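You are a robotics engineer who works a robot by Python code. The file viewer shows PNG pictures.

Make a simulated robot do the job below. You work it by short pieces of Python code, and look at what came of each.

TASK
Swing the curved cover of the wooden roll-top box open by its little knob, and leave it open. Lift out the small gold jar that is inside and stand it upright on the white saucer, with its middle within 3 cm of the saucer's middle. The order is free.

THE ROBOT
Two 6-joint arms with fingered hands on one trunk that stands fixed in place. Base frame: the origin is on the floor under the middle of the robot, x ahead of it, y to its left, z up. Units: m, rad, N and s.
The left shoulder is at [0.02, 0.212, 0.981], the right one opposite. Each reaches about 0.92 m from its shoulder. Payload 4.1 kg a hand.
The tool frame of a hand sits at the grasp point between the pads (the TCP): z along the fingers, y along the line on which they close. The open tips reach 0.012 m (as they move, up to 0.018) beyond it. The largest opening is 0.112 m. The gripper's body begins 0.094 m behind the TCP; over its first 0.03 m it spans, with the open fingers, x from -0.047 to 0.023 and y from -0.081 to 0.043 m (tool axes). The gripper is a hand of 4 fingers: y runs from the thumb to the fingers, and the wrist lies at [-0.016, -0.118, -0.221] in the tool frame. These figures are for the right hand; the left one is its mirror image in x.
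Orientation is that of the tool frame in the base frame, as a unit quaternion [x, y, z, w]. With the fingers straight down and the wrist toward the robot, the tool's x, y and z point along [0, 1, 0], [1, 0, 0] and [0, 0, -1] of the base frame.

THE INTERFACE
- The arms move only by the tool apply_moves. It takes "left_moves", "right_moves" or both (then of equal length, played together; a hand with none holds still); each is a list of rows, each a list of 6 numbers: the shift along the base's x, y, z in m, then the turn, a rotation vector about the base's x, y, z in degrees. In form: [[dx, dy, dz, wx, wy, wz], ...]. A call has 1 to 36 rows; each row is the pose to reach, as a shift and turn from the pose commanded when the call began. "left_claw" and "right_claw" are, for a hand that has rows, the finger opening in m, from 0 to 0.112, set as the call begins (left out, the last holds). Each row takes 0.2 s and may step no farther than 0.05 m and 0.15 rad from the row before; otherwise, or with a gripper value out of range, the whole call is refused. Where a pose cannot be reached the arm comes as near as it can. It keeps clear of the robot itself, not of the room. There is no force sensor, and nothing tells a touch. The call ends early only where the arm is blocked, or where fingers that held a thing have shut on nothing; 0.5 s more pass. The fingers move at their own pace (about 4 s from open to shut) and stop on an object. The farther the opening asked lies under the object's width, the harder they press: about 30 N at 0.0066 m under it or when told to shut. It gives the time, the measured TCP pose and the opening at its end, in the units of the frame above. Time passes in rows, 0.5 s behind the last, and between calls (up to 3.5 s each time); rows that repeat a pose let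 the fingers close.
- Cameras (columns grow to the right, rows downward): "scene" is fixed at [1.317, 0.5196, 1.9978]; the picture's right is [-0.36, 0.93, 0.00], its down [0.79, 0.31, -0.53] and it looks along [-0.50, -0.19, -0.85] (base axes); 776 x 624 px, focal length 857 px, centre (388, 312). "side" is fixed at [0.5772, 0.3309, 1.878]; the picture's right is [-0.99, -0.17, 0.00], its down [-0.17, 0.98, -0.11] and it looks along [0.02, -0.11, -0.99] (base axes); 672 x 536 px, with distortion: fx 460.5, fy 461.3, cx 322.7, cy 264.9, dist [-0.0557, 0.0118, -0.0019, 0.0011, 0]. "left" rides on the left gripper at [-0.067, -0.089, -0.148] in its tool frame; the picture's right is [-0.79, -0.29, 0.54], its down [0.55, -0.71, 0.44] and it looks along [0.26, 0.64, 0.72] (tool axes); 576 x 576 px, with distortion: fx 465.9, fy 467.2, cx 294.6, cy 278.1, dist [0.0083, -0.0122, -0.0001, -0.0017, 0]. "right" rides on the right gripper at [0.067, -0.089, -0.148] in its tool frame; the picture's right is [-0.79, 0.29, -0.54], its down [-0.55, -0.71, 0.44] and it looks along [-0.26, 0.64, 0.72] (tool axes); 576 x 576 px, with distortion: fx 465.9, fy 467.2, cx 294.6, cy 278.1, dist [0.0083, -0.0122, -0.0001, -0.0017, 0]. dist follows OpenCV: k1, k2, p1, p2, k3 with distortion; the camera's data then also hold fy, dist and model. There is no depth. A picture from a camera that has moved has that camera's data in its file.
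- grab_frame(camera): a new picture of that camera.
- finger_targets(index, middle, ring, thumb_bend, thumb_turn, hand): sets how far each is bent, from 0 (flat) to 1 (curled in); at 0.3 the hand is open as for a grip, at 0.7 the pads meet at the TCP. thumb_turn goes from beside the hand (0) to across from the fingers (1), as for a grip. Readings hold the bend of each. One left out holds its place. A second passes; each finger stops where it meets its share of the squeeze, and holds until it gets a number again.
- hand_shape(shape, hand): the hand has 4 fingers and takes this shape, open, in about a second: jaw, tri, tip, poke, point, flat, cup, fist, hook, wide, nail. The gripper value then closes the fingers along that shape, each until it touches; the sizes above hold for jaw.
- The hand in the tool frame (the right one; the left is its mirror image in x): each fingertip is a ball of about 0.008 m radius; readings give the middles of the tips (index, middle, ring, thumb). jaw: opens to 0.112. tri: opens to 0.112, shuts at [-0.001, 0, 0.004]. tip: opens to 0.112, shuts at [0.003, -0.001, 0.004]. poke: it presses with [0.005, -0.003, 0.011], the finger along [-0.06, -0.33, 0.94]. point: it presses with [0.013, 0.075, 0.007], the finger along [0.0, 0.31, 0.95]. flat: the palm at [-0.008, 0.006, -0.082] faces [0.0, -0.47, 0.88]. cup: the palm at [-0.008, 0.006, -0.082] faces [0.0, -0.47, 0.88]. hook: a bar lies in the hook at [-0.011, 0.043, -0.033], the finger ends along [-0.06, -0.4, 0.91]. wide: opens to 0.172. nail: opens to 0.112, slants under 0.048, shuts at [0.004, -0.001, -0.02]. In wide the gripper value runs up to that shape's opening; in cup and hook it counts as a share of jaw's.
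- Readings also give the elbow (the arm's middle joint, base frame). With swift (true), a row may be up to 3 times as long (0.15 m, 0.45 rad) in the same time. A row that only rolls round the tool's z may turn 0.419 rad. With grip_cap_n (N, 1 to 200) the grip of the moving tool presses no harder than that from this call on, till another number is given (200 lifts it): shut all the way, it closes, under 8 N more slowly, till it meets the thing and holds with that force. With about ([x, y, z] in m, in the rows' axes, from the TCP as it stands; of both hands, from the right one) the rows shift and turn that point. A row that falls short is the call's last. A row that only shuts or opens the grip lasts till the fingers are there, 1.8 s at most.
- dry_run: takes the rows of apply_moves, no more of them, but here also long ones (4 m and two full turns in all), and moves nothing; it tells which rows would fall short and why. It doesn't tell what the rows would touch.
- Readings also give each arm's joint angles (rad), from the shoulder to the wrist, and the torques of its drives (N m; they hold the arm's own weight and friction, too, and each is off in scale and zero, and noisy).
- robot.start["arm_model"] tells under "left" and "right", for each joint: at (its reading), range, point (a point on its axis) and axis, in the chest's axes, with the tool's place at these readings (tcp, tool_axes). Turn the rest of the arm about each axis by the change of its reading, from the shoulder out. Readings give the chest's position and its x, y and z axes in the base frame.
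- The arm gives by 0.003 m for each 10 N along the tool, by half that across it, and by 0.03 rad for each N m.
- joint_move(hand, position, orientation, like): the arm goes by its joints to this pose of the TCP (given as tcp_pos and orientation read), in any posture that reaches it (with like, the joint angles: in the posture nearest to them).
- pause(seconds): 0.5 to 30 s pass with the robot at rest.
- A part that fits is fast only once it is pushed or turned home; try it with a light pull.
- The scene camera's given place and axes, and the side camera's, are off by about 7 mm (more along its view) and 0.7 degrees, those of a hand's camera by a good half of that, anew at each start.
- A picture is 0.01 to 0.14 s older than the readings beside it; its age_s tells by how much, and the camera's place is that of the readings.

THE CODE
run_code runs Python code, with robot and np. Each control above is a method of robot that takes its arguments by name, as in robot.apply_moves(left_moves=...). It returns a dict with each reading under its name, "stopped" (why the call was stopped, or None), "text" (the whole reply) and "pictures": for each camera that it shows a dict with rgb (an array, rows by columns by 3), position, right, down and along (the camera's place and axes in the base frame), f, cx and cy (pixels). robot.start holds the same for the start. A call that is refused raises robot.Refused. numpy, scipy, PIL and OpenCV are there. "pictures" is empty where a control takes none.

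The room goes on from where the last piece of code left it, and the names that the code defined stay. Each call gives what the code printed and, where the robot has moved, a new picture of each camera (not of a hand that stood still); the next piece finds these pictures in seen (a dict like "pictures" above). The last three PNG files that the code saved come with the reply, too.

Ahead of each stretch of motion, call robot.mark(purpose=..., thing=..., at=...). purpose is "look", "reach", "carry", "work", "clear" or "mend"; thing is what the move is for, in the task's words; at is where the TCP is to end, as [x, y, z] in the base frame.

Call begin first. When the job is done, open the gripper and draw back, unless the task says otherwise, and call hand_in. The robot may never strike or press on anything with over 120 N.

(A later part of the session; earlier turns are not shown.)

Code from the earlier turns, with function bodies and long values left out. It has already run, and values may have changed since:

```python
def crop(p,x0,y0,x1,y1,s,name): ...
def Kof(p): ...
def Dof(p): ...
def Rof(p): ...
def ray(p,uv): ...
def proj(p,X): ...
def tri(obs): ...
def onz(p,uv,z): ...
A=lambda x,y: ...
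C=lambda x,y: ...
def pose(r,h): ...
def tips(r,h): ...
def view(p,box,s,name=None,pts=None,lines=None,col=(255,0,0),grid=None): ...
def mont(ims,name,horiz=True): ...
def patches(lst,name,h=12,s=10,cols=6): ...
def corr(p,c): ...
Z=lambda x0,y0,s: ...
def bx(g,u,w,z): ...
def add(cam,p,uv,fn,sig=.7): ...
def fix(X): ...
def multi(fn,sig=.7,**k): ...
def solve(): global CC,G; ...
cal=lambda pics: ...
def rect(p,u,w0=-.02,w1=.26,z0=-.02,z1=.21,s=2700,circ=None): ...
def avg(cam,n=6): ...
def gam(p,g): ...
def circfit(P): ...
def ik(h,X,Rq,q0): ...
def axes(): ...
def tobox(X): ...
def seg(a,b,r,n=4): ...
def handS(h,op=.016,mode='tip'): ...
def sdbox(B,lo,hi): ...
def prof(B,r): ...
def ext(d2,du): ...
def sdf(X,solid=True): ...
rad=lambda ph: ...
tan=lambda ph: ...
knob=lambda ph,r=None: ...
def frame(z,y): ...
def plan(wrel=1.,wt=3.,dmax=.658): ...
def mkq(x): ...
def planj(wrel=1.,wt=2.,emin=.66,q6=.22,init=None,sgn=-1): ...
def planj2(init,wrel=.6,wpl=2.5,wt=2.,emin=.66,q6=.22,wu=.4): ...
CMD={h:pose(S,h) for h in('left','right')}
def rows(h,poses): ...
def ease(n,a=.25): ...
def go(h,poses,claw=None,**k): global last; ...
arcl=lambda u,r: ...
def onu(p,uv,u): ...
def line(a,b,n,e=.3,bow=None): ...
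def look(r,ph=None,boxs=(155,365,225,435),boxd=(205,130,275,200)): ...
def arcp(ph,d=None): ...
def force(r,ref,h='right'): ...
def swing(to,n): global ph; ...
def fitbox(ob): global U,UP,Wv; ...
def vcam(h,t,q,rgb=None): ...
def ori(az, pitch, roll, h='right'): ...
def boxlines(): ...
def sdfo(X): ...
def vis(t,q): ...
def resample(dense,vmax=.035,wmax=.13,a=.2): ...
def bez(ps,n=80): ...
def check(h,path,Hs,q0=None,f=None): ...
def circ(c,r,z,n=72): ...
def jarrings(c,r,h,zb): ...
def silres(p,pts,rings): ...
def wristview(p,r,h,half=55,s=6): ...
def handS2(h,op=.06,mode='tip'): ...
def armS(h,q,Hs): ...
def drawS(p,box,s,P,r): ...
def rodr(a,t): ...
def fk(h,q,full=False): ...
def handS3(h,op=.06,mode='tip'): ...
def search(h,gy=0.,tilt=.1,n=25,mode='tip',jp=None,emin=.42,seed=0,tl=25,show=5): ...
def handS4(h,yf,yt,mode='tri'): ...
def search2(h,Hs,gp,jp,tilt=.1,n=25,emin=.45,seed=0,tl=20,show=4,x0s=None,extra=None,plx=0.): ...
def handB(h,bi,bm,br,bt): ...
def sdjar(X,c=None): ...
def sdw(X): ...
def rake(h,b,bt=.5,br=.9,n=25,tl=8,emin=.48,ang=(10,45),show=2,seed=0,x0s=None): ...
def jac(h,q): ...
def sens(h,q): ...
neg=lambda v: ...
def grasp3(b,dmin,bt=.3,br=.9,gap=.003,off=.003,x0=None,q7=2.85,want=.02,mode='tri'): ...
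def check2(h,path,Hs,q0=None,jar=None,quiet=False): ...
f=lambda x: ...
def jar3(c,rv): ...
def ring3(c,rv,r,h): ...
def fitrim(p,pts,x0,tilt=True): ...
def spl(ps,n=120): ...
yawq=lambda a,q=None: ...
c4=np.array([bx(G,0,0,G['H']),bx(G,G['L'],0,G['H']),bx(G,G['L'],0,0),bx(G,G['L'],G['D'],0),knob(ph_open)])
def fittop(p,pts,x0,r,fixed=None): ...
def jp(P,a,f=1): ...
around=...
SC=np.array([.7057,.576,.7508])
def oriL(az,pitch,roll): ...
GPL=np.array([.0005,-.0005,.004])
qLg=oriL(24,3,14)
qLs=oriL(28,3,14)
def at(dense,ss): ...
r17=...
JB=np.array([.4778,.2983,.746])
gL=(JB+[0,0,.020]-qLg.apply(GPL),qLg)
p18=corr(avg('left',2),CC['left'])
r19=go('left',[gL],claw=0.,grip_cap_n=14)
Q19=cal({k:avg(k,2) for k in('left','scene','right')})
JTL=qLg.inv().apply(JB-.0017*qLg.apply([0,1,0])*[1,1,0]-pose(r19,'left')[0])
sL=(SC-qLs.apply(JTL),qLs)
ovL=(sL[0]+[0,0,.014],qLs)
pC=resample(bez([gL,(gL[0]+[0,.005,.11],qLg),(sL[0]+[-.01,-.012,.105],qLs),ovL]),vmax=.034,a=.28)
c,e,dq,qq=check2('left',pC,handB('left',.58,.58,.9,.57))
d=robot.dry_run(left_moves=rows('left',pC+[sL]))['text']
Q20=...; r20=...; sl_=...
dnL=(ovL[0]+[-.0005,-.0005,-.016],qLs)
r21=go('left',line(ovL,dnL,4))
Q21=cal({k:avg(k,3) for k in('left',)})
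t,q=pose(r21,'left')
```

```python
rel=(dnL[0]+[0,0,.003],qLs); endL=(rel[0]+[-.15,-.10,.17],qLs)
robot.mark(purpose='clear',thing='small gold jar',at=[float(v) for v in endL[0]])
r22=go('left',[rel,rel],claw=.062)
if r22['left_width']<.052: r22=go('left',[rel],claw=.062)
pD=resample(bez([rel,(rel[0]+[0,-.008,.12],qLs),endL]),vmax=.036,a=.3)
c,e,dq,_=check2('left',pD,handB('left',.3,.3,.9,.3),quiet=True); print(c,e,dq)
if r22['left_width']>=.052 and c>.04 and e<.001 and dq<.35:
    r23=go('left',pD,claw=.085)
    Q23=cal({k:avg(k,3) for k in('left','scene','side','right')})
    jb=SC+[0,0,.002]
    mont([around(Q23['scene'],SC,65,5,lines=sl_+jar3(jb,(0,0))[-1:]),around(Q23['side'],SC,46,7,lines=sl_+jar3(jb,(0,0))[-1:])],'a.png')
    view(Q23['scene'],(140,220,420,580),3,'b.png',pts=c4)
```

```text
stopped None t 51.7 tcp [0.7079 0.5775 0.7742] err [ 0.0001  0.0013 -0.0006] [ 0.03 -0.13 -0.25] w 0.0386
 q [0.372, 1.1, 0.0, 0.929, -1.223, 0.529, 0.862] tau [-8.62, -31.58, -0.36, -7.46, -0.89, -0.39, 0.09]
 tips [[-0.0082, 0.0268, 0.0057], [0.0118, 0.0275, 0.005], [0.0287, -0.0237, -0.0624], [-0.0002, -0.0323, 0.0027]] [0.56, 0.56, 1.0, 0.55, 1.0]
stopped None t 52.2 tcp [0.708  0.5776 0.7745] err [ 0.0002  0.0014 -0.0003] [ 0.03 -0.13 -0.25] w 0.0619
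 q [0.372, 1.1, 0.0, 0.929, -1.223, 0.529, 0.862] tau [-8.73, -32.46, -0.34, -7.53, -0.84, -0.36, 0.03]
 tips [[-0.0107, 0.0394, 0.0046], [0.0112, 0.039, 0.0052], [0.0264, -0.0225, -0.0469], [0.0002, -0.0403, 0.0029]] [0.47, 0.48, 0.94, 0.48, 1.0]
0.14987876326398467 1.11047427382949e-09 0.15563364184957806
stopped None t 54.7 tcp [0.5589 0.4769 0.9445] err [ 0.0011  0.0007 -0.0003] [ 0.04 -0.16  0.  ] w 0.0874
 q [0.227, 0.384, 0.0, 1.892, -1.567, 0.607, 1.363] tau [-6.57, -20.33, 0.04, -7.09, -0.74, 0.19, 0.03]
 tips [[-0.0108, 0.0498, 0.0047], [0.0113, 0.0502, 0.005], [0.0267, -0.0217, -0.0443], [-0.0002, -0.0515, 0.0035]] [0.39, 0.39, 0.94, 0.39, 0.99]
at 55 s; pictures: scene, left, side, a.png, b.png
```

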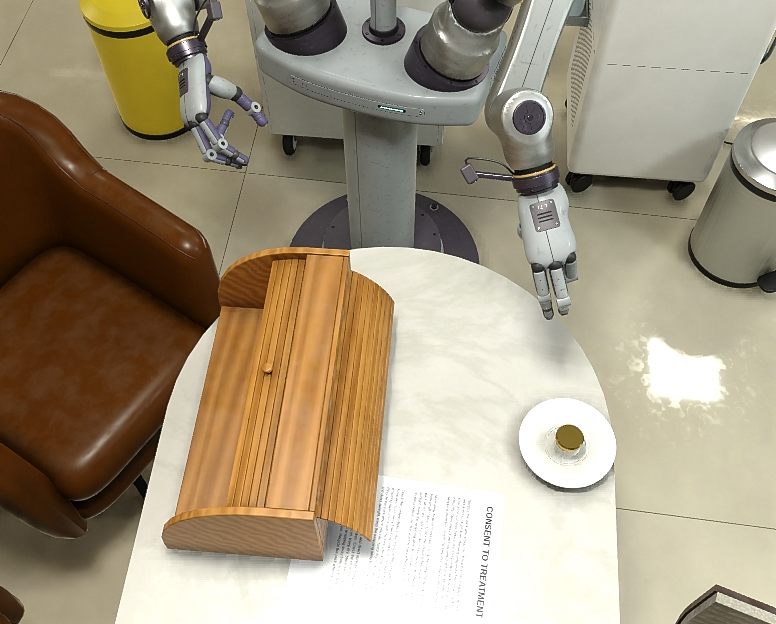

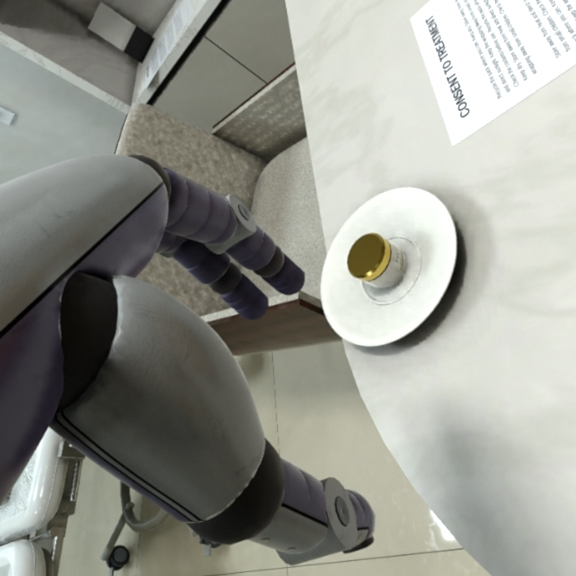

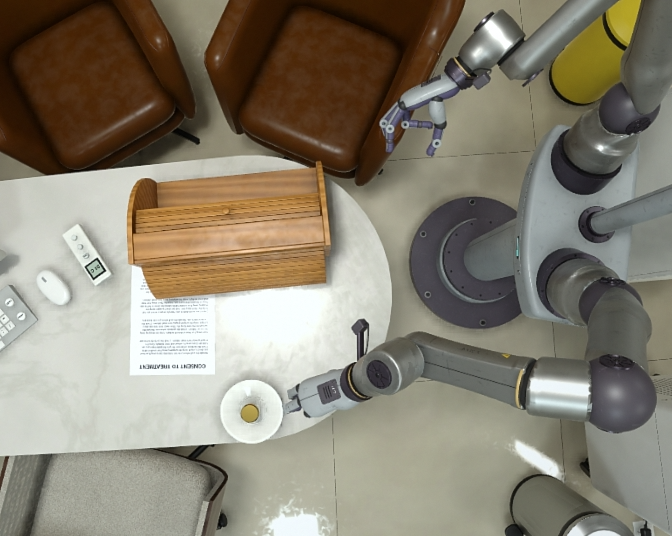

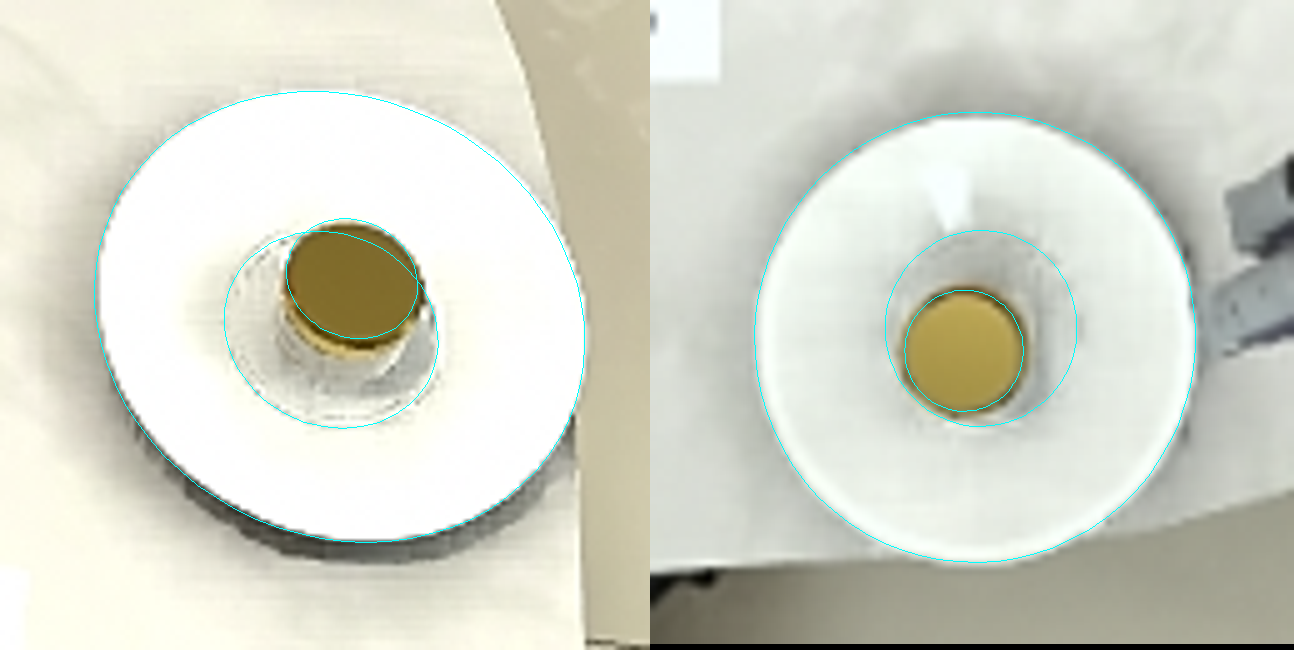

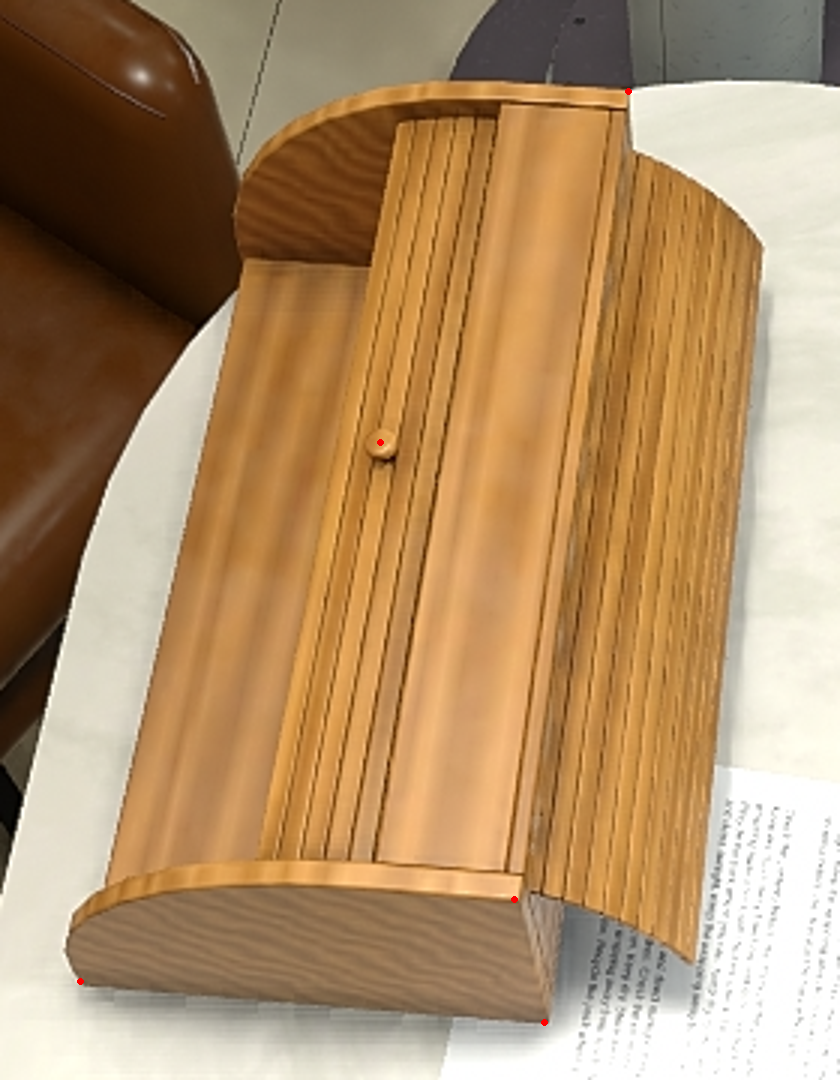

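Request:
hand_in()

```text
Handed in.
```

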